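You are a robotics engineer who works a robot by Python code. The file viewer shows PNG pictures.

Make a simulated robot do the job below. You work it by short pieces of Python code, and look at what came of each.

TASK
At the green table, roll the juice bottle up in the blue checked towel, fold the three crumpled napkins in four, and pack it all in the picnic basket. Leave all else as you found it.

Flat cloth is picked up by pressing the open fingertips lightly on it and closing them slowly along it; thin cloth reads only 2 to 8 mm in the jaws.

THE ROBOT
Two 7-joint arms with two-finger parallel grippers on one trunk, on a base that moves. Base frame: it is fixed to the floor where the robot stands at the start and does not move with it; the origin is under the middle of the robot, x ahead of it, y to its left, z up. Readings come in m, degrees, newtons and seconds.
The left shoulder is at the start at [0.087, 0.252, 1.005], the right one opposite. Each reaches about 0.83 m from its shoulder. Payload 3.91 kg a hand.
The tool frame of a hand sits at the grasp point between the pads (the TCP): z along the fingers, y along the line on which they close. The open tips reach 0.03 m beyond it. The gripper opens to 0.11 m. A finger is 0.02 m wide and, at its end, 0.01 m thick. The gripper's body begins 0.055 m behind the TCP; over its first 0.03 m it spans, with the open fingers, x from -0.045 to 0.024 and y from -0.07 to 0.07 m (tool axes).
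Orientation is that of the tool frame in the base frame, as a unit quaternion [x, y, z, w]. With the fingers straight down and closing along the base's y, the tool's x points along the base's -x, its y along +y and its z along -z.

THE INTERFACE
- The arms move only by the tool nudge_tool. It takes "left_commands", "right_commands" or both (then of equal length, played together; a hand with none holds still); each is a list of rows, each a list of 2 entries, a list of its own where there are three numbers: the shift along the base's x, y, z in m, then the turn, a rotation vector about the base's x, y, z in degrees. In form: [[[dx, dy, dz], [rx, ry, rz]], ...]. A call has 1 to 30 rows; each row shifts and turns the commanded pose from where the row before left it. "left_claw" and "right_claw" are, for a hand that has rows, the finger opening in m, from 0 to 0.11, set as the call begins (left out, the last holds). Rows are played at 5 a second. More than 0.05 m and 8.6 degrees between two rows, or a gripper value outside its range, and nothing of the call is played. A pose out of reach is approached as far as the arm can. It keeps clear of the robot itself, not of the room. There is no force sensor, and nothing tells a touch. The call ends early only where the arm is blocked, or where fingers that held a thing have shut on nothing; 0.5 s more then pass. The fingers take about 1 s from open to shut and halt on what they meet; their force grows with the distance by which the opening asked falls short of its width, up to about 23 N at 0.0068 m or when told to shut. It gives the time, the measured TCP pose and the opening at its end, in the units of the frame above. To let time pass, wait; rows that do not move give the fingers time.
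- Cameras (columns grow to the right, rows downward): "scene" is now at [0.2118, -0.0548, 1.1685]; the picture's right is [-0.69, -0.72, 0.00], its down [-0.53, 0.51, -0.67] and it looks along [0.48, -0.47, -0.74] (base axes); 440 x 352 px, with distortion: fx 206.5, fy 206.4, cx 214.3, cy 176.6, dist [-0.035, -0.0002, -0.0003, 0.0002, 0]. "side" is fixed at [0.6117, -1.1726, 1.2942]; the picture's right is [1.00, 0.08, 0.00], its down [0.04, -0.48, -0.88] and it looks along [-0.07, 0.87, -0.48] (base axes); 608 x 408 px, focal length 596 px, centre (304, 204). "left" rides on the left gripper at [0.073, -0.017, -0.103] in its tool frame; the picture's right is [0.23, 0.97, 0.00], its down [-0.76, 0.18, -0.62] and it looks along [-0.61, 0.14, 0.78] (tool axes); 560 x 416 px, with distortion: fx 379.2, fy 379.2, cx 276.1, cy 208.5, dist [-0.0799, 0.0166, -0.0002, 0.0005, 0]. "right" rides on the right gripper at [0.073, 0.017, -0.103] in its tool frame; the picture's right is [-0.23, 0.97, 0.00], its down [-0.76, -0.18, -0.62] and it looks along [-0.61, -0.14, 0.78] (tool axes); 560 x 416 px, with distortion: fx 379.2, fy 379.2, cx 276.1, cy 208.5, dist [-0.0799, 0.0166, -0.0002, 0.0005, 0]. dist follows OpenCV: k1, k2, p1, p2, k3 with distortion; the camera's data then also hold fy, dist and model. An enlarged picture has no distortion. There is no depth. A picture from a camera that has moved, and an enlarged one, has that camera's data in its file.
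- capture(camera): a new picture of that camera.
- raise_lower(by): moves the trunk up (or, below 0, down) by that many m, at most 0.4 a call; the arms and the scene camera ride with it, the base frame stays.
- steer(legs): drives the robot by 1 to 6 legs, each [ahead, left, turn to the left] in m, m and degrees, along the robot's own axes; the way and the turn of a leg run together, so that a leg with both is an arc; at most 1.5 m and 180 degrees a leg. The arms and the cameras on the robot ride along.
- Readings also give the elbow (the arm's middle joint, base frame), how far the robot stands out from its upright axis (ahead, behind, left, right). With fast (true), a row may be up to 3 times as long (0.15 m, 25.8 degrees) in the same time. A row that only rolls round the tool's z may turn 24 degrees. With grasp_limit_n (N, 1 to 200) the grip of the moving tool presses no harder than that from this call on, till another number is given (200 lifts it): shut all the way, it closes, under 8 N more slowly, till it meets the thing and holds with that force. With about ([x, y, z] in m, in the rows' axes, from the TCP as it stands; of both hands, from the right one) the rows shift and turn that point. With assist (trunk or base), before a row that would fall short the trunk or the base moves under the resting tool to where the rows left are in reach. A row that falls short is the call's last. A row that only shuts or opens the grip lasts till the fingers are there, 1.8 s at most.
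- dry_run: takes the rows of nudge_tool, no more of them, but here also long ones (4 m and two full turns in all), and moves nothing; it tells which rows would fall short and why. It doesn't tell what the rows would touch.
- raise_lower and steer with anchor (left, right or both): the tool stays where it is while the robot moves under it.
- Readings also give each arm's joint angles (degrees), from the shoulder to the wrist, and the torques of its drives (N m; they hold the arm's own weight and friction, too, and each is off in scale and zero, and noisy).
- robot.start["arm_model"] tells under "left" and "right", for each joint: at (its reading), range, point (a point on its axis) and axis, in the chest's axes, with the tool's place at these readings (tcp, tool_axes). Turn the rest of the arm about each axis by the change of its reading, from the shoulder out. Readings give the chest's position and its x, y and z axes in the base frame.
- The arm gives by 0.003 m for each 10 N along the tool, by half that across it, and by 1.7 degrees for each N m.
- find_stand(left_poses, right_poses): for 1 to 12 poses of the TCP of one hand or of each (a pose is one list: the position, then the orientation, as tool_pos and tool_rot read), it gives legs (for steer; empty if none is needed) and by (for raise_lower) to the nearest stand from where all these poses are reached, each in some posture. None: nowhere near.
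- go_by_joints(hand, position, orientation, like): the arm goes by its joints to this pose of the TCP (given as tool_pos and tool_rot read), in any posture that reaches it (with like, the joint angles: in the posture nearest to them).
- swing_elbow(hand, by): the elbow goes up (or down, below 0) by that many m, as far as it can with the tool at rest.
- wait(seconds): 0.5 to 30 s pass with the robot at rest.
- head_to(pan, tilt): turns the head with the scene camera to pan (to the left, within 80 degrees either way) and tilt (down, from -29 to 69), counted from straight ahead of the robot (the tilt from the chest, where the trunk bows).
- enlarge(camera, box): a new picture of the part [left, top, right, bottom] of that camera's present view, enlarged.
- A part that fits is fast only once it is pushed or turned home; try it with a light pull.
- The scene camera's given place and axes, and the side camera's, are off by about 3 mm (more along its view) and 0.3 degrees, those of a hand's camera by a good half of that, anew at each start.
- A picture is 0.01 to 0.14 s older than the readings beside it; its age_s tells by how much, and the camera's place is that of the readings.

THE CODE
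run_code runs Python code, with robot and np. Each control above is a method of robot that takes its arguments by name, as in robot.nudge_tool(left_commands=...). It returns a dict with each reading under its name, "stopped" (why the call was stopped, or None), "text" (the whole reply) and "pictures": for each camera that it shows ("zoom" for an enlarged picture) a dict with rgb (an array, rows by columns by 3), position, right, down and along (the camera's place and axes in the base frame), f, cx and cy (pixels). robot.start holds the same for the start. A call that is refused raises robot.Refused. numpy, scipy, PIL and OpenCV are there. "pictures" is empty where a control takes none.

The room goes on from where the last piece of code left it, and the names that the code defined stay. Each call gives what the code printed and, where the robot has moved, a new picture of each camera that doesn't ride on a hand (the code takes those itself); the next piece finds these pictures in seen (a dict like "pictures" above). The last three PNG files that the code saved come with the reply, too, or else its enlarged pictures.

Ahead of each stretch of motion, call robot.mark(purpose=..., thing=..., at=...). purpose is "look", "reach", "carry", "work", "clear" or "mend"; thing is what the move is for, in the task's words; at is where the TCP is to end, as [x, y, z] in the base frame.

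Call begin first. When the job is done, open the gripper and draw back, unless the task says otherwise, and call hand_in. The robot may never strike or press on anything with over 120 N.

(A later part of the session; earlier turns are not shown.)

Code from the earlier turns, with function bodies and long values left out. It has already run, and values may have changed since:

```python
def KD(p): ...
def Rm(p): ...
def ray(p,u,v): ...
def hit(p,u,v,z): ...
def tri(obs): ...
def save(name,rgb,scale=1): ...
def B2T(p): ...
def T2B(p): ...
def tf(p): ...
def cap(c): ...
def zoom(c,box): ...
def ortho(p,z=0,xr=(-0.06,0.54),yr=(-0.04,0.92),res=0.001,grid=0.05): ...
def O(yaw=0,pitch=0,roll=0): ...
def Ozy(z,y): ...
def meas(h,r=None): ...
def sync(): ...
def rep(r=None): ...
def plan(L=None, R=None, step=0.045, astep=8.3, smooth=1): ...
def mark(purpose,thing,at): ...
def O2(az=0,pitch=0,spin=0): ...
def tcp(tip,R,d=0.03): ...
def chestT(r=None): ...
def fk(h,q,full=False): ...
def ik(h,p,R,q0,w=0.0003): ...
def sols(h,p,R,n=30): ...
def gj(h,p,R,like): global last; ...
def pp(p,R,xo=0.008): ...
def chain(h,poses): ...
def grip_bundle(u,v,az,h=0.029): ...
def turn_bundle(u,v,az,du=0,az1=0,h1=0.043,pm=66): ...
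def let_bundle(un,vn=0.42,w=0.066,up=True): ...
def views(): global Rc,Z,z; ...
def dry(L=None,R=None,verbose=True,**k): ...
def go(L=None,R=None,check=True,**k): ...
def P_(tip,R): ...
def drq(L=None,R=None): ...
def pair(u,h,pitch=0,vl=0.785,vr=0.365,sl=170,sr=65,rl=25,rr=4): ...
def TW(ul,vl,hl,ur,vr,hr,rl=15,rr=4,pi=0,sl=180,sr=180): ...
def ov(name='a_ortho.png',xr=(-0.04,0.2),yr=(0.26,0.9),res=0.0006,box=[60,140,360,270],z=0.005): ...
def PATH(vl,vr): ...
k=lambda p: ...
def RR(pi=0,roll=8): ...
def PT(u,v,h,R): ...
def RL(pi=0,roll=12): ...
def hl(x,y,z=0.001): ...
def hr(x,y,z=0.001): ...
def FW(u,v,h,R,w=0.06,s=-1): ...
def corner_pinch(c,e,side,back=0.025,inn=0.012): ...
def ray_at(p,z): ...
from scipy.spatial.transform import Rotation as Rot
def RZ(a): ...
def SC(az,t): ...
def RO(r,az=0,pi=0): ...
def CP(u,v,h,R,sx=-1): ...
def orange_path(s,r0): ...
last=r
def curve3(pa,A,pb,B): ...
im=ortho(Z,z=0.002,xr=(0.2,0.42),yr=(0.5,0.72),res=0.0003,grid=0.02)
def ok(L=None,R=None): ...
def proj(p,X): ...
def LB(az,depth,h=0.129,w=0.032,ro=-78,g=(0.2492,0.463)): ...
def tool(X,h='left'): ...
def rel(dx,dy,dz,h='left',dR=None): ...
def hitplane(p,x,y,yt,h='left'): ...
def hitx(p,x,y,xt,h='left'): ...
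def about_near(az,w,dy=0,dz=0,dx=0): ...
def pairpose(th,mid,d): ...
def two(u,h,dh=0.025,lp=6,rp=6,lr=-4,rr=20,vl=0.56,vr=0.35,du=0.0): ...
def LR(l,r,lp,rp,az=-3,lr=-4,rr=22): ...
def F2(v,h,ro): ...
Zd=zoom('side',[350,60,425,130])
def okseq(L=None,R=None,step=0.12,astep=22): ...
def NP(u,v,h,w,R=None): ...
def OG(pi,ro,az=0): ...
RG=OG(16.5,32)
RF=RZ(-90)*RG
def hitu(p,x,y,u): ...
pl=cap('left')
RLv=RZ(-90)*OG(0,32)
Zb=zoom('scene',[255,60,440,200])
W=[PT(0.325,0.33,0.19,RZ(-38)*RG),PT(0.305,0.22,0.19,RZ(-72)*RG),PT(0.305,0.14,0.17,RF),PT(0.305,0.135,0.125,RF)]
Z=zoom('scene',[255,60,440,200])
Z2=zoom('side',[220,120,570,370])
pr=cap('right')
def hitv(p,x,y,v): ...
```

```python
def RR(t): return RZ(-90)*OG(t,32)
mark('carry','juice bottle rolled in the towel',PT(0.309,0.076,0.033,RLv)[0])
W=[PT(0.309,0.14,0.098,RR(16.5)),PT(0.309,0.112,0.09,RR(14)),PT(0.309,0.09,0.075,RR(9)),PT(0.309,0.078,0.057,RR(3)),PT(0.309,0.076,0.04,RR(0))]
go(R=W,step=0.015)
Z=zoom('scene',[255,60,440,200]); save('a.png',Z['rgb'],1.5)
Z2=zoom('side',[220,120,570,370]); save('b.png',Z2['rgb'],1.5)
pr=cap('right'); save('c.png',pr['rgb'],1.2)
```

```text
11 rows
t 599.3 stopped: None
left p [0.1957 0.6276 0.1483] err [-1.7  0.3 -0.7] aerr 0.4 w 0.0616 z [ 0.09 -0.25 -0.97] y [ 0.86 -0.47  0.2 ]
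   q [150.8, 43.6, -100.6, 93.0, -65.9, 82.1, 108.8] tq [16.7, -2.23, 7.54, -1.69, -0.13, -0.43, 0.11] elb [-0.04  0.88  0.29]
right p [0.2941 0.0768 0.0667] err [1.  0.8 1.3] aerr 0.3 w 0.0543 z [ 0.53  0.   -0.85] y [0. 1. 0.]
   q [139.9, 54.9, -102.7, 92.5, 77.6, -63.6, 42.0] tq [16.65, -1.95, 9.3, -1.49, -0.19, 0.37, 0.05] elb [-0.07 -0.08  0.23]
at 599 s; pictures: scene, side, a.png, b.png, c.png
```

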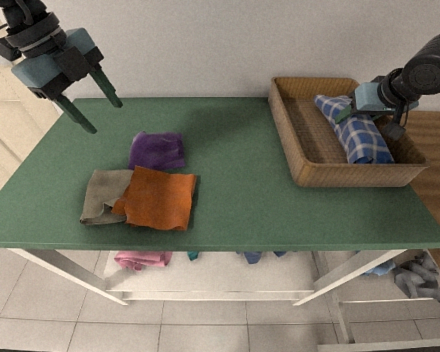

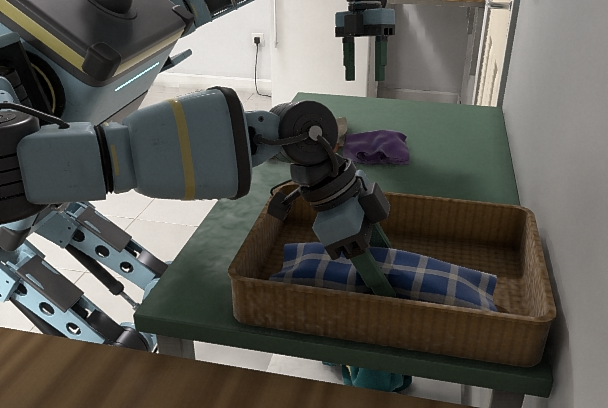

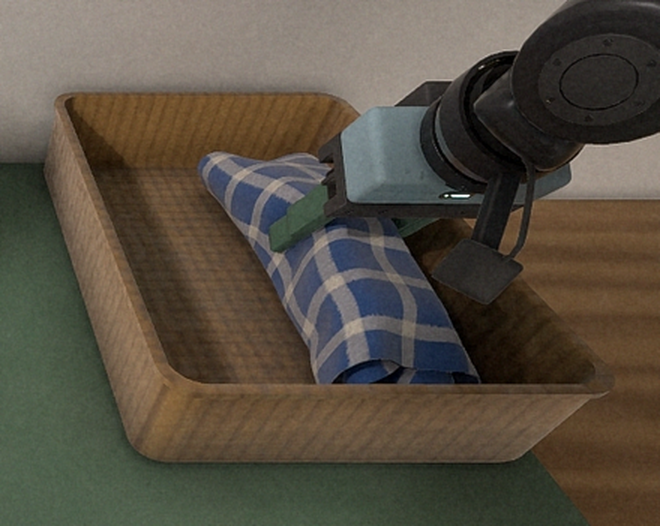

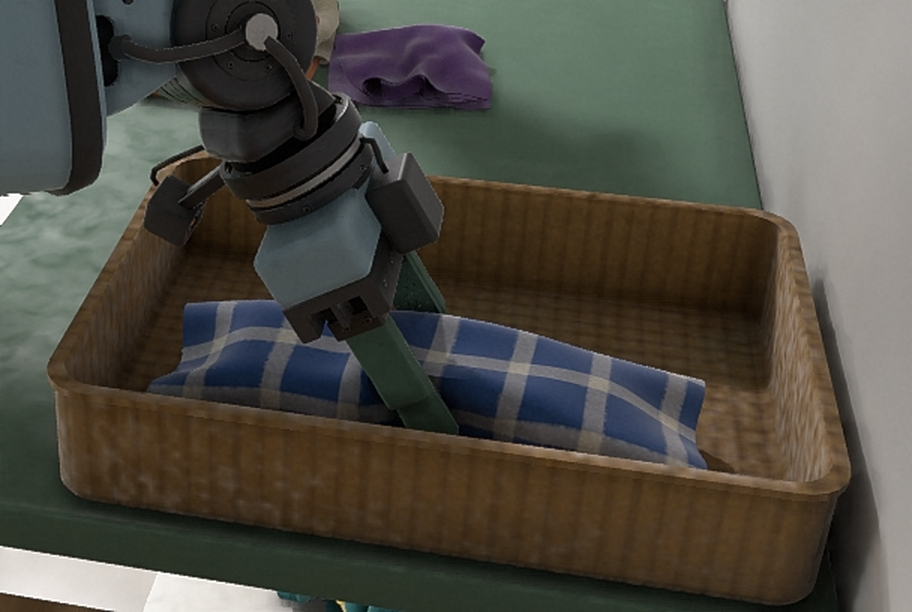

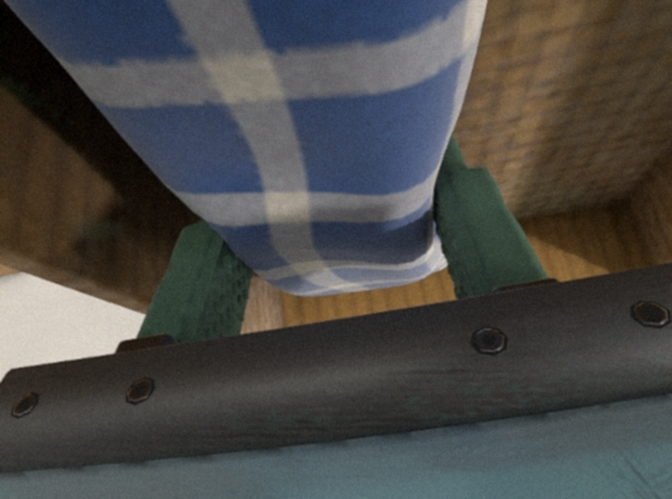

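```python
go(R=[PT(0.309,0.075,0.033,RR(0))],step=0.01)
pr=cap('right'); save('c.png',pr['rgb'],1.2)
Z2=zoom('side',[220,120,570,370]); save('b.png',Z2['rgb'],1.5)
```

```text
1 rows
t 600.0 stopped: None
left p [0.1952 0.6281 0.1484] err [-2.2  0.9 -0.6] aerr 0.4 w 0.0616 z [ 0.09 -0.25 -0.97] y [ 0.86 -0.47  0.2 ]
   q [150.8, 43.6, -100.6, 93.0, -65.9, 82.1, 108.8] tq [17.02, -1.38, 7.86, -1.06, -0.11, -0.43, 0.1] elb [-0.04  0.88  0.29]
right p [0.2945 0.0771 0.0631] err [1.4 2.1 4.7] aerr 0.5 w 0.0543 z [ 0.54  0.   -0.84] y [-0.  1.  0.]
   q [139.3, 55.1, -102.7, 92.9, 76.7, -62.9, 42.4] tq [12.74, -0.76, 5.99, -1.54, 0.1, -0.43, 0.08] elb [-0.07 -0.09  0.23]
at 600 s; pictures: scene, side, c.png, b.png
```

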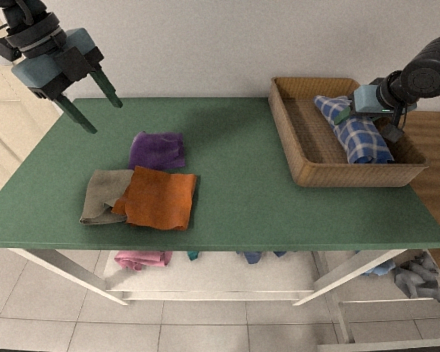

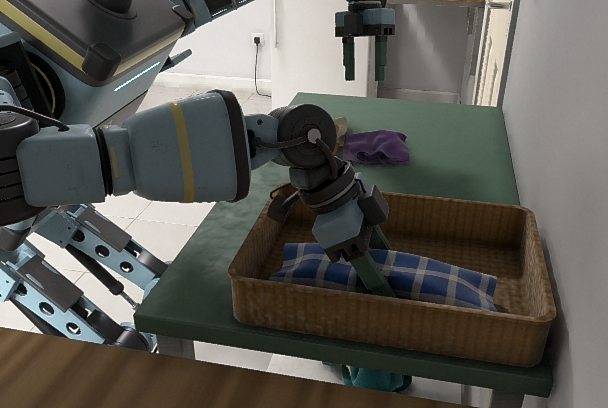

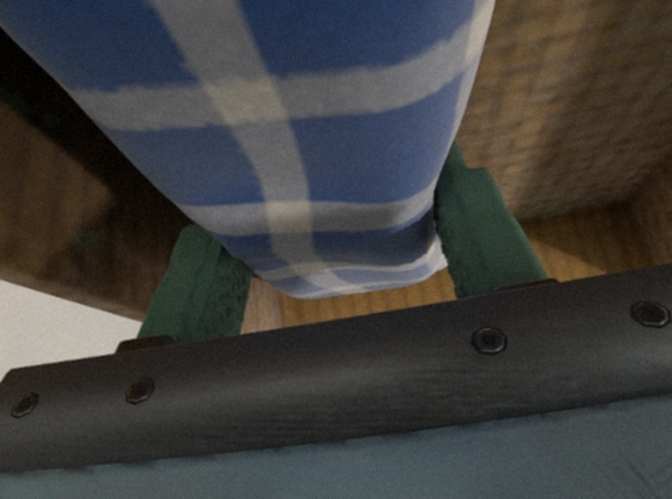

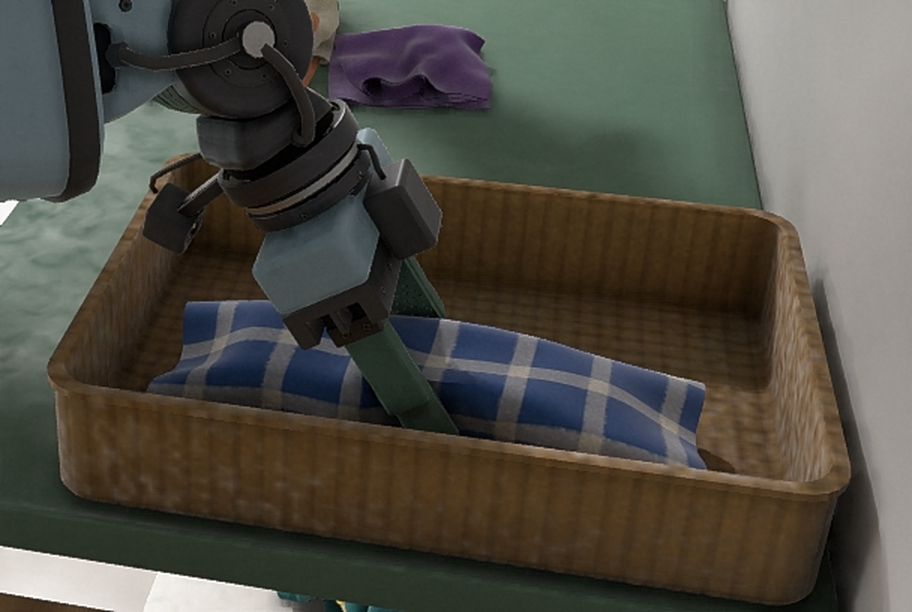

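```python
go(R=[PT(0.309,0.069,0.038,RR(0))],step=0.01,quiet=True)
mark('clear','juice bottle rolled in the towel',PT(0.29,0.085,0.125,RR(0))[0])
go(R=[None],rc=0.068,quiet=True)
go(R=[PT(0.297,0.071,0.08,RR(0)),PT(0.285,0.10,0.125,RR(0))],step=0.025)
Z=zoom('scene',[255,60,440,200]); save('a.png',Z['rgb'],1.5)
Z2=zoom('side',[220,120,570,370]); save('b.png',Z2['rgb'],1.5)
pr=cap('right'); save('c.png',pr['rgb'],1.2)
```

```text
5 rows
t 602.9 stopped: None
left p [0.1957 0.6278 0.1483] err [-1.7  0.5 -0.7] aerr 0.4 w 0.0616 z [ 0.09 -0.25 -0.97] y [ 0.86 -0.47  0.2 ]
   q [150.8, 43.6, -100.6, 93.0, -65.9, 82.1, 108.8] tq [17.05, -1.25, 7.65, -1.3, -0.14, -0.39, 0.15] elb [-0.04  0.88  0.29]
right p [0.2703 0.1008 0.1504] err [ 1.2  0.8 -0. ] aerr 0.2 w 0.0683 z [ 0.53  0.   -0.85] y [0. 1. 0.]
   q [147.9, 54.1, -99.0, 95.9, 82.5, -73.8, 43.6] tq [15.15, -3.13, 8.57, -2.42, -0.22, 0.45, 0.01] elb [-0.08 -0.08  0.26]
at 603 s; pictures: scene, side, a.png, b.png, c.png
```

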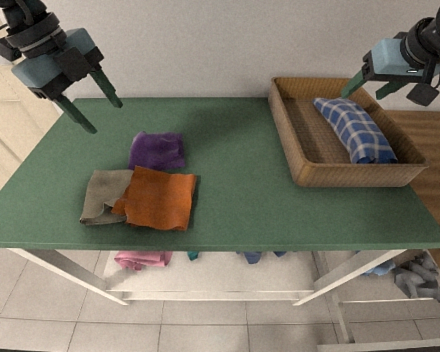

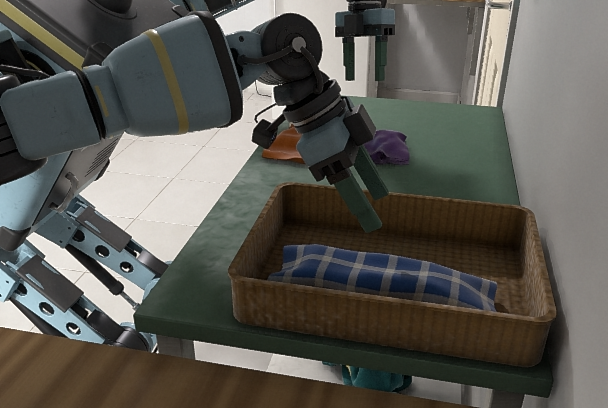

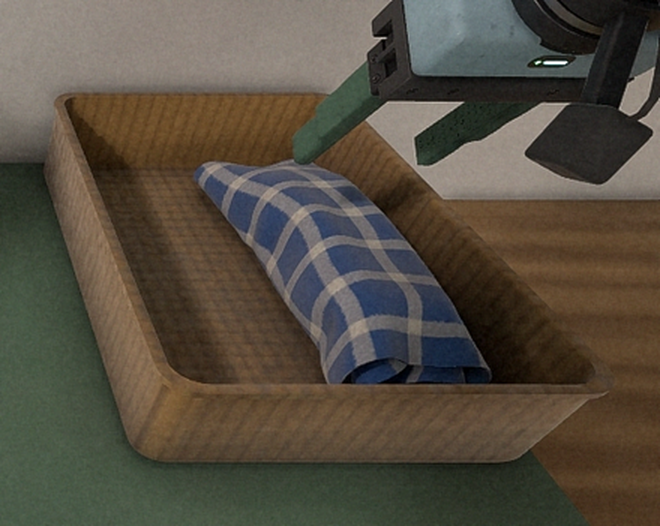

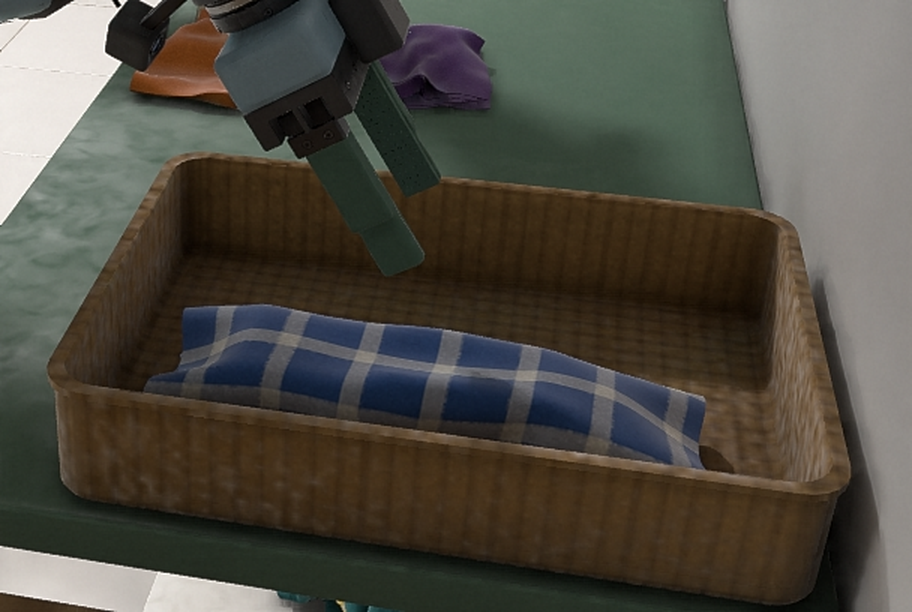

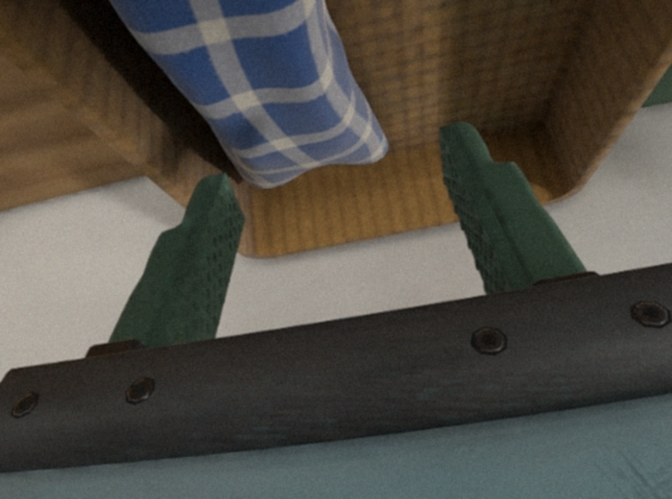

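```python
Zs=zoom('scene',[70,115,220,240]); save('a.png',Zs['rgb'],1.8)
im=ortho(Zs,z=0.008,xr=(0.0,0.36),yr=(0.42,0.74),res=0.0004,grid=0.02); save('b.png',im,1)
pl=cap('left'); im=ortho(pl,z=0.01,xr=(0.0,0.36),yr=(0.42,0.74),res=0.0004,grid=0.02); save('c.png',im,1)
Zd=zoom('side',[250,105,420,180])
```

```text
Traceback (most recent call last):
  File "code283", line 2, in <module>
    im=ortho(Zs,z=0.008,xr=(0.0,0.36),yr=(0.42,0.74),res=0.0004,grid=0.02); save('b.png',im,1)
  File "code8", line 13, in ortho
    def ortho(p,z=0,xr=(-0.06,0.54),yr=(-0.04,0.92),res=0.001,grid=0.05): return _ortho(p,z,xr,yr,res,grid)
                                                                                 ~~~~~~^^^^^^^^^^^^^^^^^^^^
  File "code4", line 8, in ortho
    im=cv2.remap(np.ascontiguousarray(p['rgb']).astype(np.uint8),uv[:,0].reshape(X.shape),uv[:,1].reshape(X.shape),cv2.INTER_CUBIC)
                                                                 ~~~~~~~~~~~~~~~^^^^^^^^^
ValueError: cannot reshape array of size 2 into shape (900,800)
at 603 s; pictures: a.png
```

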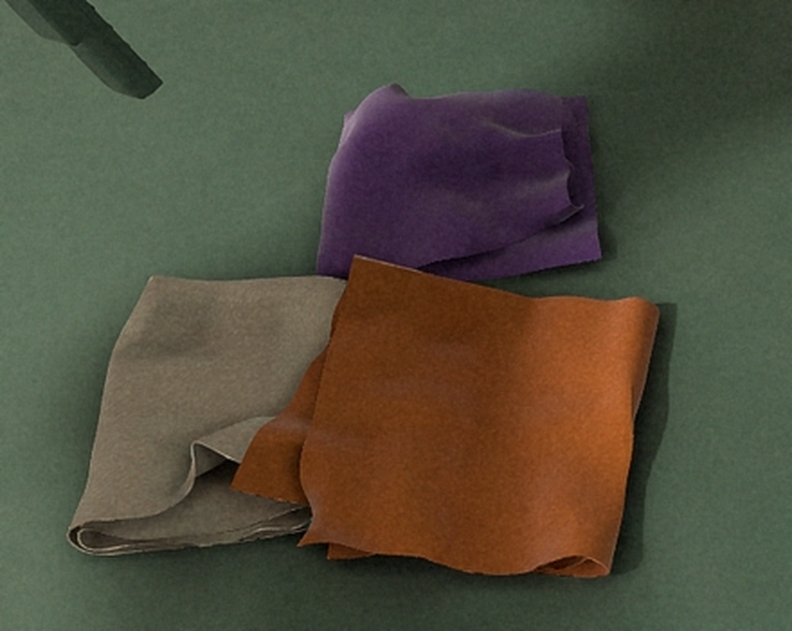

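```python
save('a.png',Zd['rgb'],2)
Zp=zoom('scene',[118,122,198,180]); save('b.png',Zp['rgb'],2)
save('c.png',pl['rgb'],2)
```

```text
at 603 s; pictures: a.png, b.png, c.png
```

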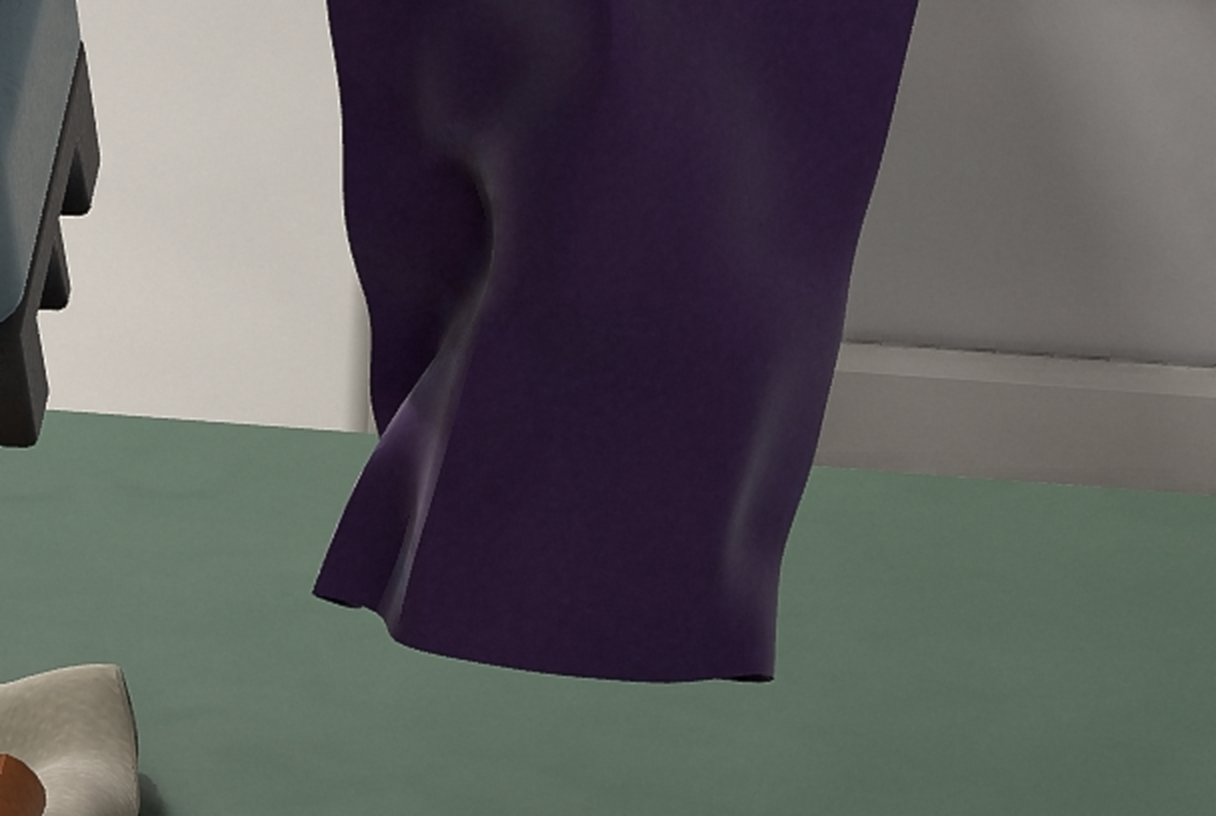

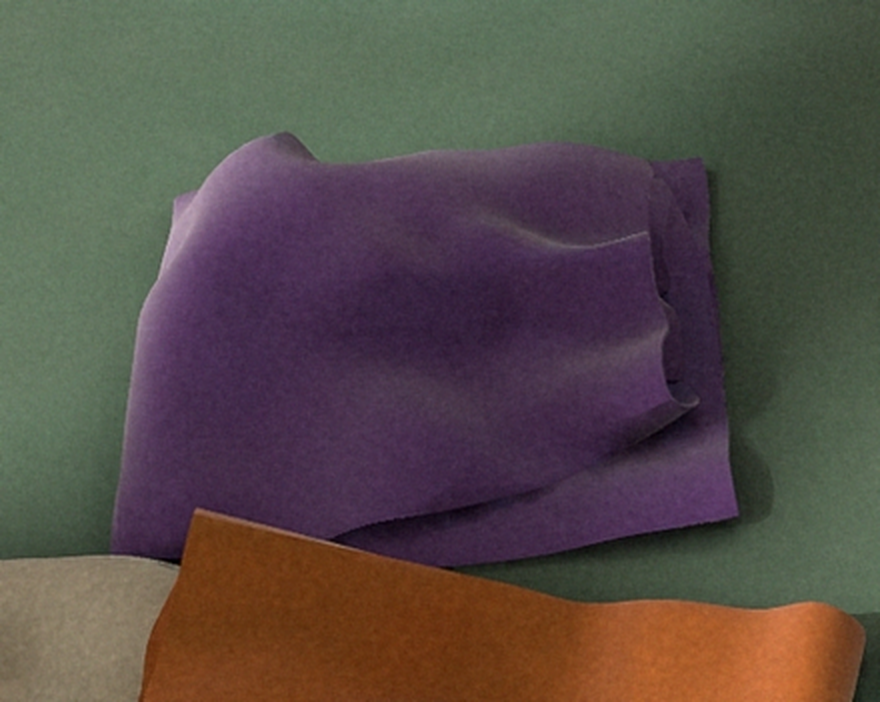

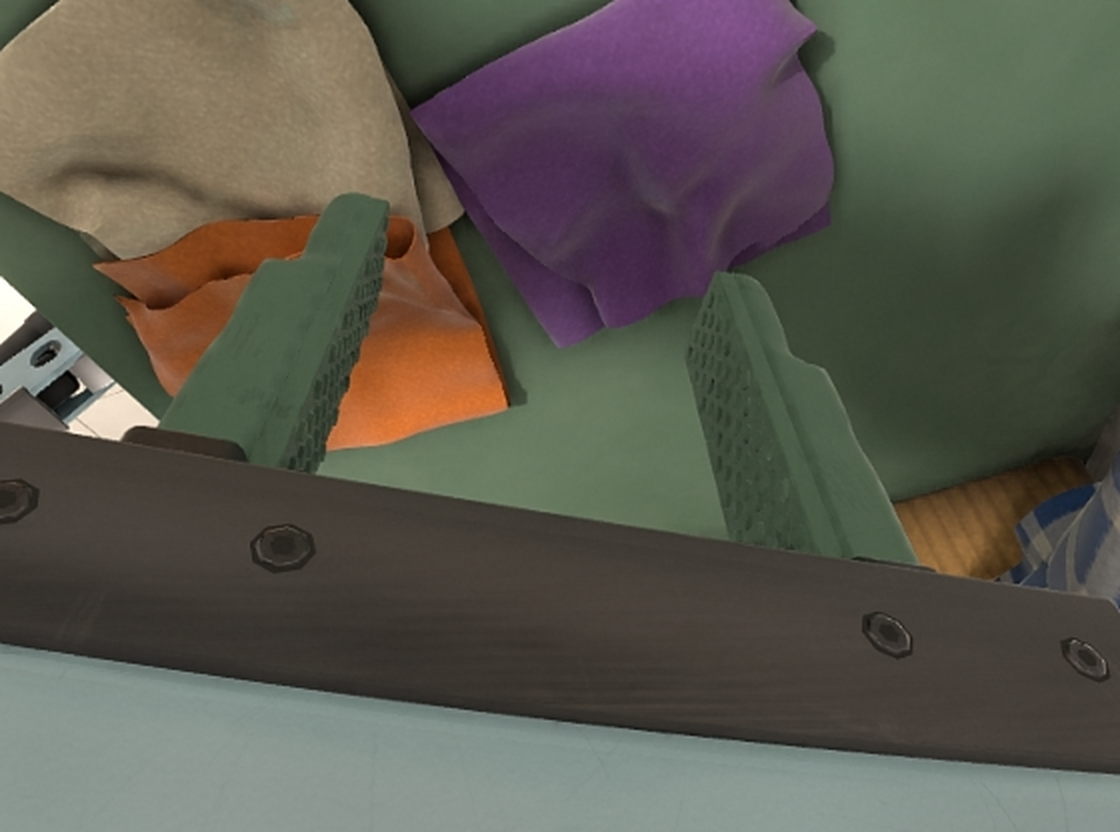

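```python
def proj(p,X):
    X=np.array(X,float); one=X.ndim==1; X=np.atleast_2d(X)
    d=X-np.array(p['position']); z=d@np.array(p['along']); x=(d@np.array(p['right']))/z; y=(d@np.array(p['down']))/z
    k=p.get('dist')
    if k is not None:
        r2=x*x+y*y; s=1+k[0]*r2+k[1]*r2*r2+k[4]*r2**3
        x,y=x*s+2*k[2]*x*y+k[3]*(r2+2*x*x), y*s+k[2]*(r2+2*y*y)+2*k[3]*x*y
    o=np.stack([p['cx']+p['f']*x,p['cy']+p.get('fy',p['f'])*y],1).astype(np.float32)
    return o[0] if one else o
Zs=zoom('scene',[70,115,220,240])
im=ortho(Zs,z=0.008,xr=(0.0,0.36),yr=(0.42,0.74),res=0.0004,grid=0.02); save('a.png',im,1)
pl=cap('left'); im=ortho(pl,z=0.01,xr=(0.0,0.36),yr=(0.42,0.74),res=0.0004,grid=0.02); save('b.png',im,1)
Zd=zoom('side',[250,105,420,180]); save('c.png',Zd['rgb'],2)
```

```text
at 603 s; pictures: a.png, b.png, c.png
```

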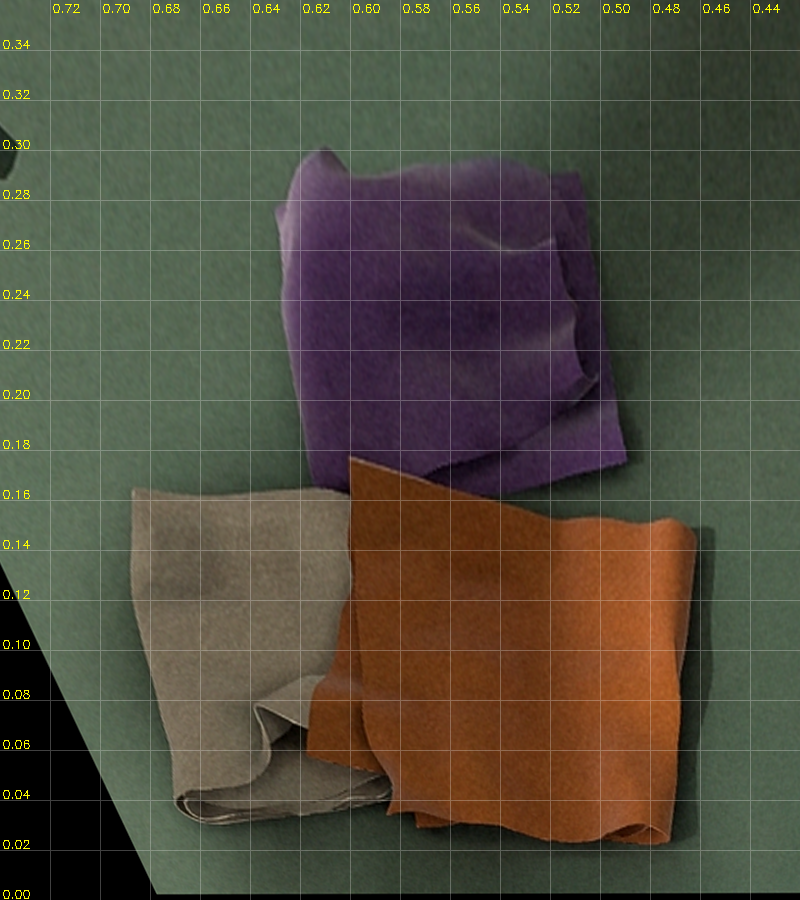

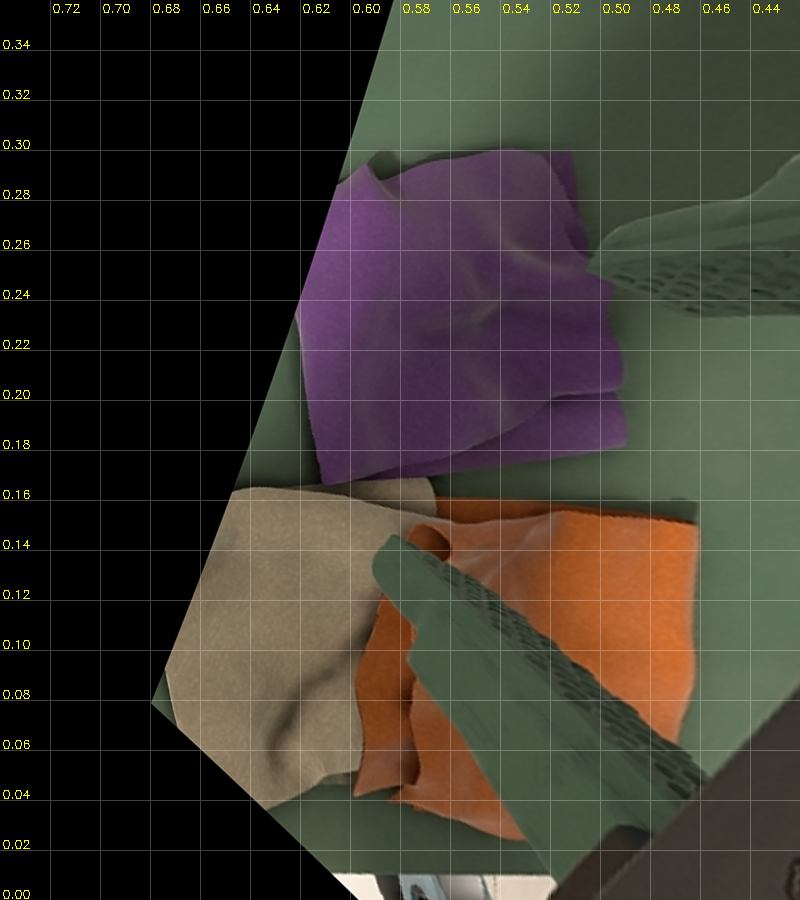

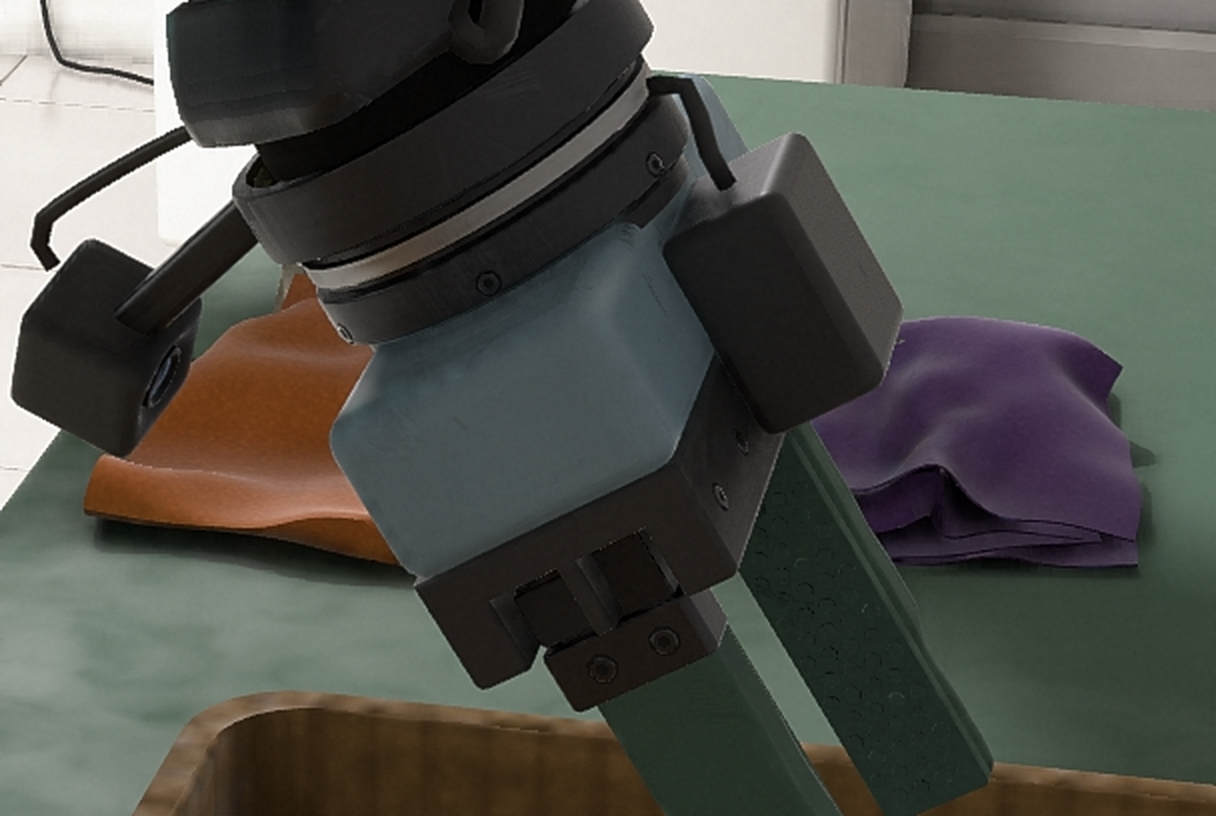

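```python
print('flare',tri([(Z,198/1.5,170/1.5),(Z2,703/1.5,397/1.5)]))
def why(L=None,R=None):
    rows,P=plan(L,R,step=0.12,astep=22)
    return robot.dry_run(**{h+'_commands':rows[h] for h in rows})['text']
for pi in (0,10,20,30):
    for az in (8,):
        Rp=RZ(az)*O(0,pi,-3)
        W=[PT(0.25,0.4,0.13,RZ(az)*O(0,pi,0)),PT(0.225,0.61,0.06,Rp),PT(0.225,0.61,0.0,Rp)]
        print(pi,az,okseq(R=W))
print(why(R=W))
for sp,pi,ro,u,v,h in [(90,30,0,0.44,0.185,0.11),(90,35,0,0.44,0.185,0.11),(90,25,0,0.36,0.185,0.012),(90,25,15,0.36,0.185,0.012),(90,35,15,0.44,0.185,0.11),(0,30,0,0.40,0.13,0.11),(0,30,0,0.40,0.215,0.012),(0,20,0,0.40,0.215,0.012)]:
    print(sp,pi,ro,u,v,h,ok(R=[PT(u,v,h,O(sp,pi,ro))]))
```

```text
flare (array([0.4344, 0.128 , 0.0243]), array([0.0024, 0.0024]))
0 8 (6, "right hand would fall short: row 4, 5, 6 (row 4: the arm would meet the robot's body; short by 0.037 m and 1.0 degrees; no clear posture reaches the last pose f")
10 8 (6, "right hand would fall short: row 5, 6 (row 5: the arm would meet the robot's body; short by 0.106 m and 1.0 degrees; no clear posture reaches the last pose from")
20 8 (6, "right hand would fall short: row 5, 6 (row 5: the arm would meet the robot's body; short by 0.062 m and 0.0 degrees; no clear posture reaches the last pose from")
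30 8 (6, "right hand would fall short: row 5, 6 (row 5: the arm would meet the robot's body; short by 0.037 m and 0.0 degrees; no clear posture reaches the last pose from")
right hand would fall short: row 5, 6 (row 5: the arm would meet the robot's body; short by 0.037 m and 0.0 degrees; no clear posture reaches the last pose from here; it does with the base 0.071 m ahead and 0.071 to the left; it does with the tool turned by [13.0, 0.0, 7.0] degrees about the base axes; with assist the robot looks for a place from which the rows are in reach)
90 30 0 0.44 0.185 0.11 True
90 35 0 0.44 0.185 0.11 True
90 25 0 0.36 0.185 0.012 True
90 25 15 0.36 0.185 0.012 True
90 35 15 0.44 0.185 0.11 True
0 30 0 0.4 0.13 0.11 True
0 30 0 0.4 0.215 0.012 True
0 20 0 0.4 0.215 0.012 True
at 603 s; pictures: scene, side
```

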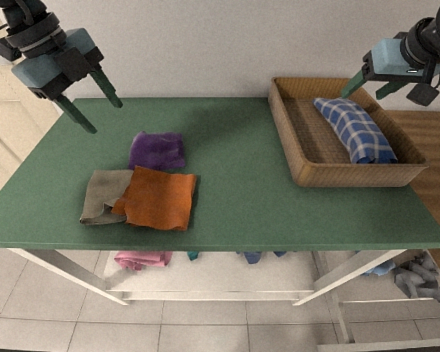

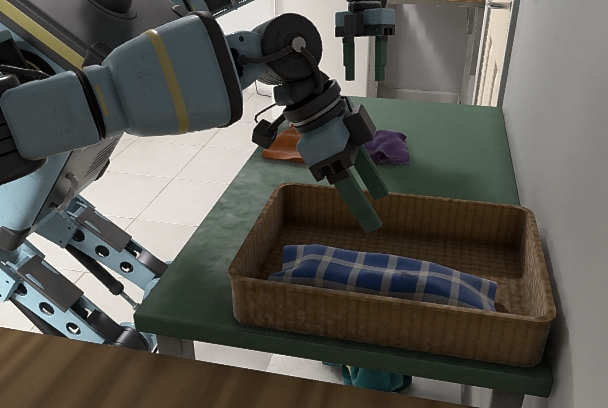

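```python
Lp=PT(0.13,0.80,0.12,O(150,0,-10))
def t2(R,L=None):
    L=L or [Lp]+[None]*(len(R)-1)
    rows,P=plan(L,R,step=0.12,astep=22)
    t=robot.dry_run(**{h+'_commands':rows[h] for h in rows})['text']
    return True if 'every row is in reach' in t else t[:330]
for pi in (0,15,30):
  for ro in (0,8):
    for sp in (0,180):
        Rp=RZ(8)*O(sp,pi,ro)
        W=[PT(0.25,0.3,0.13,O(sp/2,pi,0)),PT(0.225,0.605,0.06,Rp),PT(0.225,0.605,0.0,Rp)]
        print(pi,ro,sp,t2(W))
```

```text
0 0 0 right hand would fall short: row 7, 8, 9 (row 7: the arm would meet the robot's body; short by 0.02 m and 1.0 degrees; no clear posture reaches the last pose from here; it does with the base 0.071 m ahead and 0.071 to the left; it does with the tool turned by [21.0, -21.0, 0.0] degrees about the base axes; with assist the robot 
0 0 180 right hand would fall short: row 9, 10, 11 (row 9: the arm would meet the robot's body; short by 0.06 m and 19.0 degrees; no clear posture reaches the last pose from here; it does with the base 0.071 m ahead and 0.071 to the left; it does with the tool turned by [21.0, -21.0, 0.0] degrees about the base axes; with assist the rob
0 8 0 right hand would fall short: row 8, 9 (row 8: the arm would meet the robot's body; short by 0.1 m and 4.0 degrees; no clear posture reaches the last pose from here; it does with the base 0.071 m ahead and 0.071 to the left; it does with the tool turned by [21.0, -21.0, -3.0] degrees about the base axes; with assist the robot loo
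0 8 180 right hand would fall short: row 9, 10, 11 (row 9: the arm would meet the robot's body; short by 0.028 m and 9.0 degrees; no clear posture reaches the last pose from here; it does with the base 0.1 m ahead and 0.0 to the left; it does with the tool turned by [21.0, -21.0, -3.0] degrees about the base axes; with assist the robot 
15 0 0 right hand would fall short: row 8, 9 (row 8: the arm would meet the robot's body; short by 0.074 m and 2.0 degrees; no clear posture reaches the last pose from here; it does with the base 0.071 m ahead and 0.071 to the left; it does with the tool turned by [14.0, 0.0, 4.0] degrees about the base axes; with assist the robot look
15 0 180 right hand would fall short: row 9, 10, 11 (row 9: the arm would meet the robot's body; short by 0.009 m and 3.0 degrees; no clear posture reaches the last pose from here; it does with the base 0.071 m ahead and 0.071 to the left; it does with the tool turned by [14.0, 0.0, 4.0] degrees about the base axes; with assist the robot
15 8 0 right hand would fall short: row 8, 9 (row 8: the arm would meet the robot's body; short by 0.044 m and 1.0 degrees; no clear posture reaches the last pose from here; it does with the base 0.1 m ahead and 0.0 to the left; it does with the tool turned by [14.0, -1.0, 4.0] degrees about the base axes; with assist the robot looks f
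15 8 180 right hand would fall short: row 10, 11 (row 10: the arm would meet the robot's body; short by 0.04 m and 12.0 degrees; no clear posture reaches the last pose from here; it does with the base 0.1 m ahead and 0.0 to the left; it does with the tool turned by [14.0, -1.0, 4.0] degrees about the base axes; with assist the robot look
30 0 0 right hand would fall short: row 8, 9 (row 8: the arm would meet the robot's body; short by 0.023 m and 1.0 degrees; no clear posture reaches the last pose from here; it does with the base 0.1 m ahead and 0.0 to the left; it does with the tool turned by [9.0, 11.0, 5.0] degrees about the base axes; with assist the robot looks fo
30 0 180 right hand would fall short: row 10, 11 (row 10: the arm would meet the robot's body; short by 0.021 m and 6.0 degrees; no clear posture reaches the last pose from here; it does with the base 0.1 m ahead and 0.0 to the left; it does with the tool turned by [13.0, 0.0, 8.0] degrees about the base axes; with assist the robot looks
30 8 0 True
30 8 180 True
at 603 s; pictures: scene, side
```

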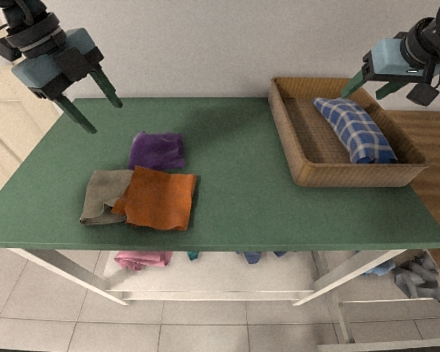

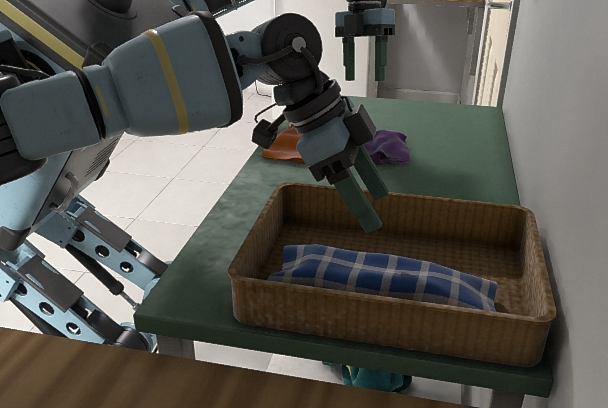

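```python
def OA(az,tilt,lean=0,sp=0):
    # closing along v for az=0; tilt about the closing axis (fingers point +u); lean about u (fingers point +v); all turned by az
    return RZ(az)*Rot.from_rotvec([np.radians(lean),0,0])*O(sp,tilt,0)
for az,pi in ((18,30),(22,30),(26,30),(22,25),(22,34),(16,35)):
    Rp=OA(az,pi,-4)
    W=[PT(0.25,0.3,0.13,O(0,pi,0)),PT(0.222,0.603,0.06,Rp),PT(0.222,0.603,0.0,Rp)]
    print(az,pi,str(t2(W))[:140])
# pair: OA(-90,t,l,180) closes along u with camera on the right
def pairW(az,c,half,h,tL,tR,lL,lR):
    d=RZ(az).apply([1,0,0]); c=np.array([c[0],c[1],h])
    return PT(*(c-half*d),OA(az,tL,lL,180)),PT(*(c+half*d),OA(az,tR,lR,180))
for tL,tR,tR2,lL1,lL2 in ((20,-12,0,-25,-10),(25,-12,5,-25,-10),(20,-10,0,-15,-5),(15,-12,-5,-25,-10),(25,-15,10,-25,-10)):
    S=[pairW(-90,(0.14,0.57),0.0625,0.06,tL,tR,0,0),pairW(-90,(0.14,0.57),0.0625,0.0,tL,tR,0,0),pairW(-90,(0.17,0.55),0.0625,0.15,tL,tR,0,0),
       pairW(-45,(0.22,0.36),0.0625,0.19,tL,(tR+tR2)/2,lL1/2,0),pairW(0,(0.2475,0.125),0.0625,0.19,tL,tR2,lL1,0),pairW(0,(0.2475,0.125),0.0625,0.10,tL,tR2,lL1,0),pairW(0,(0.2475,0.205),0.0625,0.015,tL,tR2,lL2,0)]
    print(tL,tR,tR2,lL1,lL2,t2([s[1] for s in S],[s[0] for s in S]))
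```

```text
18 30 right hand would fall short: row 8, 9 (row 8: the arm would meet the robot's body; short by 0.012 m and 1.0 degrees; another posture of the 
22 30 right hand would fall short: row 8 (row 8: the arm would meet the robot's body; short by 0.023 m and 2.0 degrees; another posture of the arm
26 30 True
22 25 right hand would fall short: row 8, 9 (row 8: the arm would meet the robot's body; short by 0.023 m and 2.0 degrees; the last pose is in rea
22 34 True
16 35 right hand would fall short: row 8 (row 8: the arm would meet the robot's body; short by 0.006 m and 0.0 degrees; another posture of the arm
20 -12 0 -25 -10 left hand would fall short: row 16, 17, 18 (row 16: the arm would meet the robot's body; short by 0.087 m and 15.0 degrees; no clear posture reaches the last pose from here; it does with the base -0.071 m ahead and -0.071 to the left; it does with the tool turned by [-11.0, -10.0, -2.0] degrees about the base axes; with assist t
25 -12 5 -25 -10 left hand would fall short: row 16, 17, 18 (row 16: the arm would meet the robot's body; short by 0.078 m and 13.0 degrees; no clear posture reaches the last pose from here; it does with the base -0.071 m ahead and -0.071 to the left; it does with the tool turned by [-11.0, -10.0, -3.0] degrees about the base axes; with assist t
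20 -10 0 -15 -5 left hand would fall short: row 15, 16, 17, 18 (row 15: the arm would meet the robot's body; short by 0.022 m and 4.0 degrees; no clear posture reaches the last pose from here; it does with the base 0.0 m ahead and -0.1 to the left; it does with the tool turned by [-14.0, 1.0, -5.0] degrees about the base axes; with assist the r
15 -12 -5 -25 -10 left hand would fall short: row 15, 16, 17, 18 (row 15: the arm would meet the robot's body; short by 0.007 m and 1.0 degrees; no clear posture reaches the last pose from here; it does with the base 0.0 m ahead and -0.1 to the left; it does with the tool turned by [-12.0, -9.0, -1.0] degrees about the base axes; with assist the 
25 -15 10 -25 -10 left hand would fall short: row 16, 17, 18 (row 16: the arm would meet the robot's body; short by 0.078 m and 13.0 degrees; no clear posture reaches the last pose from here; it does with the base -0.071 m ahead and -0.071 to the left; it does with the tool turned by [-11.0, -10.0, -3.0] degrees about the base axes; with assist t
at 603 s; pictures: scene, side
```

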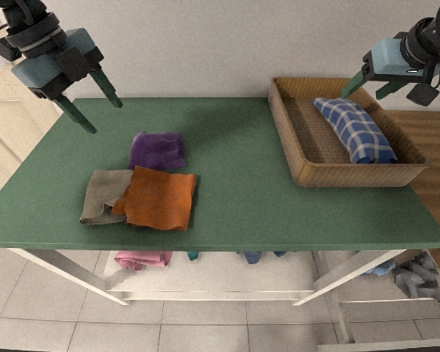

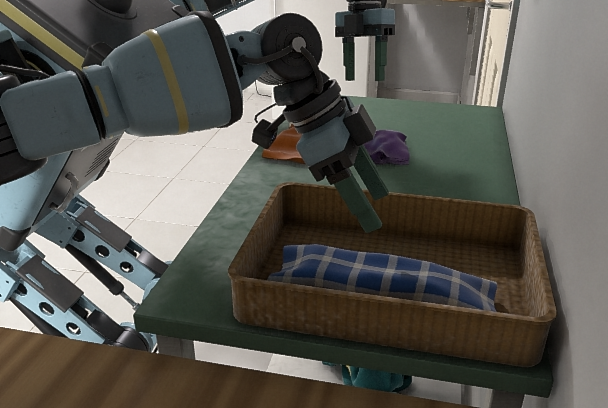

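```python
print({k:last[k] for k in last if 'chest' in k or 'base' in k or 'stands' in k or 'trunk' in k})
BC=np.array([-0.298,0.424,0])
def shifted(w,du,dv,dy):
    p,R=w; Q=RZ(-dy); return (BC+Q.apply(p-BC-np.array([du,dv,0])),Q*R)
def t3(S,du=0,dv=0,dy=0,full=False):
    L=[shifted(s[0],du,dv,dy) for s in S]; R=[shifted(s[1],du,dv,dy) for s in S]
    idx=np.cumsum([0]+[0]*len(S))
    ns=[len(plan(L[:i+1],R[:i+1],step=0.12,astep=22)[0]['left']) for i in range(len(S))]
    rows,P=plan(L,R,step=0.12,astep=22)
    t=robot.dry_run(**{h+'_commands':rows[h] for h in rows})['text']
    return True if 'every row is in reach' in t else (ns,t if full else t[:125])
def seqCCW(tL=15,tR=-12,tR2=-3,lL1=-32,lL2=-12,lR=0,uc=0.2475,hc=0.17):
    return [pairW(-90,(0.14,0.57),0.0625,0.06,tL,tR,0,0),pairW(-90,(0.14,0.57),0.0625,0.0,tL,tR,0,0),pairW(-90,(0.17,0.55),0.0625,0.13,tL,tR,0,0),
       pairW(-45,(0.22,0.38),0.0625,hc,tL,(tR+tR2)/2,lL1/2,lR/2),pairW(0,(uc,0.21),0.0625,hc,tL,tR2,lL1,lR),pairW(0,(uc,0.125),0.0625,0.10,tL,tR2,lL1,lR),pairW(0,(uc,0.205),0.0625,0.015,tL,tR2,lL2,lR)]
for kw in (dict(),dict(tL=8),dict(lL1=-40),dict(lL1=-40,lL2=-18),dict(uc=0.27)):
    for off in ((0,0,0),(0,-0.06,0),(0,-0.04,-8)):
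        print(kw,off,t3(seqCCW(**kw),*off))
```

```text
{'trunk travel left (down, up)': [-0.263, 0.251], 'stands out': [0.66, 0.32, 0.53, 0.58], 'chest position': [0.1189, -0.1495, 1.0153], 'chest axes': [[0.8062, -0.1101, -0.5813], [0.1354, 0.9908, 0.0001], [0.5759, -0.0788, 0.8137]]}
{} (0, 0, 0) ([7, 8, 10, 13, 16, 17, 18], "left hand would fall short: row 17, 18 (row 17: the arm would meet the robot's body; short by 0.081 m and 0.0 degrees; no cle")
{} (0, -0.06, 0) ([7, 8, 10, 13, 16, 17, 18], 'right hand would fall short: row 16 (row 16: the arm is stretched; short by 0.011 m and 4.0 degrees; another posture of the a')
{} (0, -0.04, -8) ([7, 8, 10, 13, 16, 17, 18], 'left hand would fall short: row 15, 16, 17 (row 15: the arm would meet the other arm; short by 0.028 m and 6.0 degrees; anoth')
{'tL': 8} (0, 0, 0) ([7, 8, 10, 13, 16, 17, 18], "left hand would fall short: row 17, 18 (row 17: the arm would meet the robot's body; short by 0.096 m and 0.0 degrees; no cle")
{'tL': 8} (0, -0.06, 0) ([7, 8, 10, 13, 16, 17, 18], 'right hand would fall short: row 16 (row 16: the arm is stretched; short by 0.011 m and 4.0 degrees; another posture of the a')
{'tL': 8} (0, -0.04, -8) ([7, 8, 10, 13, 16, 17, 18], 'left hand would fall short: row 13, 15, 16, 17 (row 13: the arm would meet the other arm; short by 0.014 m and 4.0 degrees; a')
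{'lL1': -40} (0, 0, 0) ([7, 8, 10, 13, 16, 17, 19], "left hand would fall short: row 17, 18, 19 (row 17: the arm would meet the robot's body; short by 0.049 m and 0.0 degrees; no")
{'lL1': -40} (0, -0.06, 0) ([7, 8, 10, 13, 16, 17, 19], 'right hand would fall short: row 16 (row 16: the arm is stretched; short by 0.011 m and 4.0 degrees; another posture of the a')
{'lL1': -40} (0, -0.04, -8) ([7, 8, 10, 13, 16, 17, 19], 'left hand would fall short: row 14, 15, 16, 17 (row 14: the arm would meet the other arm; short by 0.045 m and 10.0 degrees; ')
{'lL1': -40, 'lL2': -18} (0, 0, 0) ([7, 8, 10, 13, 16, 17, 18], "left hand would fall short: row 17, 18 (row 17: the arm would meet the robot's body; short by 0.049 m and 0.0 degrees; the la")
{'lL1': -40, 'lL2': -18} (0, -0.06, 0) ([7, 8, 10, 13, 16, 17, 18], 'right hand would fall short: row 16 (row 16: the arm is stretched; short by 0.011 m and 4.0 degrees; another posture of the a')
{'lL1': -40, 'lL2': -18} (0, -0.04, -8) ([7, 8, 10, 13, 16, 17, 18], 'left hand would fall short: row 14, 15, 16, 17 (row 14: the arm would meet the other arm; short by 0.045 m and 10.0 degrees; ')
{'uc': 0.27} (0, 0, 0) ([7, 8, 10, 13, 16, 17, 18], 'left hand would fall short: row 16, 17, 18 (row 16: the arm would meet the other arm; short by 0.022 m and 5.0 degrees; no cl')
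{'uc': 0.27} (0, -0.06, 0) ([7, 8, 10, 13, 16, 17, 18], 'left hand would fall short: row 16, 17 (row 16: the arm would meet the other arm; short by 0.04 m and 9.0 degrees; another po')
{'uc': 0.27} (0, -0.04, -8) ([7, 8, 10, 13, 16, 17, 18], 'left hand would fall short: row 15, 16, 17, 18 (row 15: the arm would meet the other arm; short by 0.046 m and 10.0 degrees; ')
at 603 s; pictures: scene, side
```

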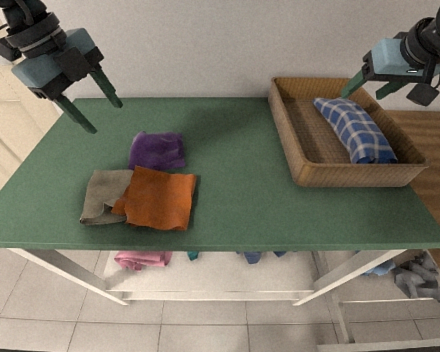

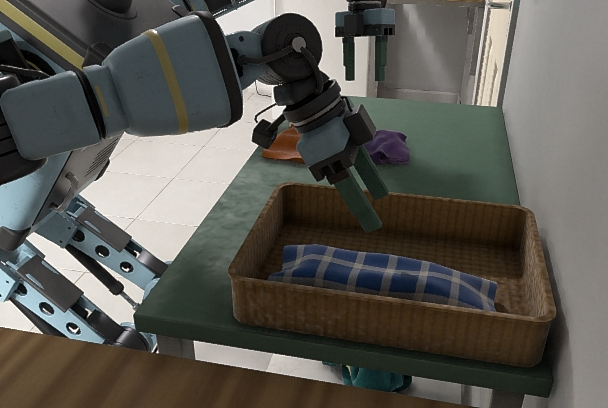

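```python
import itertools,time
t0=time.time();good=[]
for tL,tR2,lR,dv,du in itertools.product((15,22,28),(3,10),(0,12),(-0.06,-0.08),(0,)):
    r=t3(seqCCW(tL=tL,tR=-8,tR2=tR2,lR=lR,hc=0.165),du,dv,0)
    print(tL,tR2,lR,dv,du,r if r is True else r[1][:110])
print(time.time()-t0)
```

```text
15 3 0 -0.06 0 True
15 3 0 -0.08 0 right hand would fall short: row 10, 11 (row 10: the arm would meet the robot's body; short by 0.056 m and 0.0
15 3 12 -0.06 0 True
15 3 12 -0.08 0 right hand would fall short: row 10, 11 (row 10: the arm would meet the robot's body; short by 0.056 m and 0.0
15 10 0 -0.06 0 True
15 10 0 -0.08 0 right hand would fall short: row 10, 11 (row 10: the arm would meet the robot's body; short by 0.056 m and 0.0
15 10 12 -0.06 0 True
15 10 12 -0.08 0 right hand would fall short: row 10, 11 (row 10: the arm would meet the robot's body; short by 0.056 m and 0.0
22 3 0 -0.06 0 True
22 3 0 -0.08 0 right hand would fall short: row 10, 11 (row 10: the arm would meet the robot's body; short by 0.056 m and 0.0
22 3 12 -0.06 0 True
22 3 12 -0.08 0 right hand would fall short: row 10, 11 (row 10: the arm would meet the robot's body; short by 0.056 m and 0.0
22 10 0 -0.06 0 True
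22 10 0 -0.08 0 right hand would fall short: row 10, 11 (row 10: the arm would meet the robot's body; short by 0.056 m and 0.0
22 10 12 -0.06 0 True
22 10 12 -0.08 0 right hand would fall short: row 10, 11 (row 10: the arm would meet the robot's body; short by 0.056 m and 0.0
28 3 0 -0.06 0 True
28 3 0 -0.08 0 right hand would fall short: row 10, 11 (row 10: the arm would meet the robot's body; short by 0.056 m and 0.0
28 3 12 -0.06 0 True
28 3 12 -0.08 0 right hand would fall short: row 10, 11 (row 10: the arm would meet the robot's body; short by 0.056 m and 0.0
28 10 0 -0.06 0 True
28 10 0 -0.08 0 right hand would fall short: row 10, 11 (row 10: the arm would meet the robot's body; short by 0.056 m and 0.0
28 10 12 -0.06 0 True
28 10 12 -0.08 0 right hand would fall short: row 10, 11 (row 10: the arm would meet the robot's body; short by 0.056 m and 0.0
12.293204545974731
at 603 s; pictures: scene, side
```

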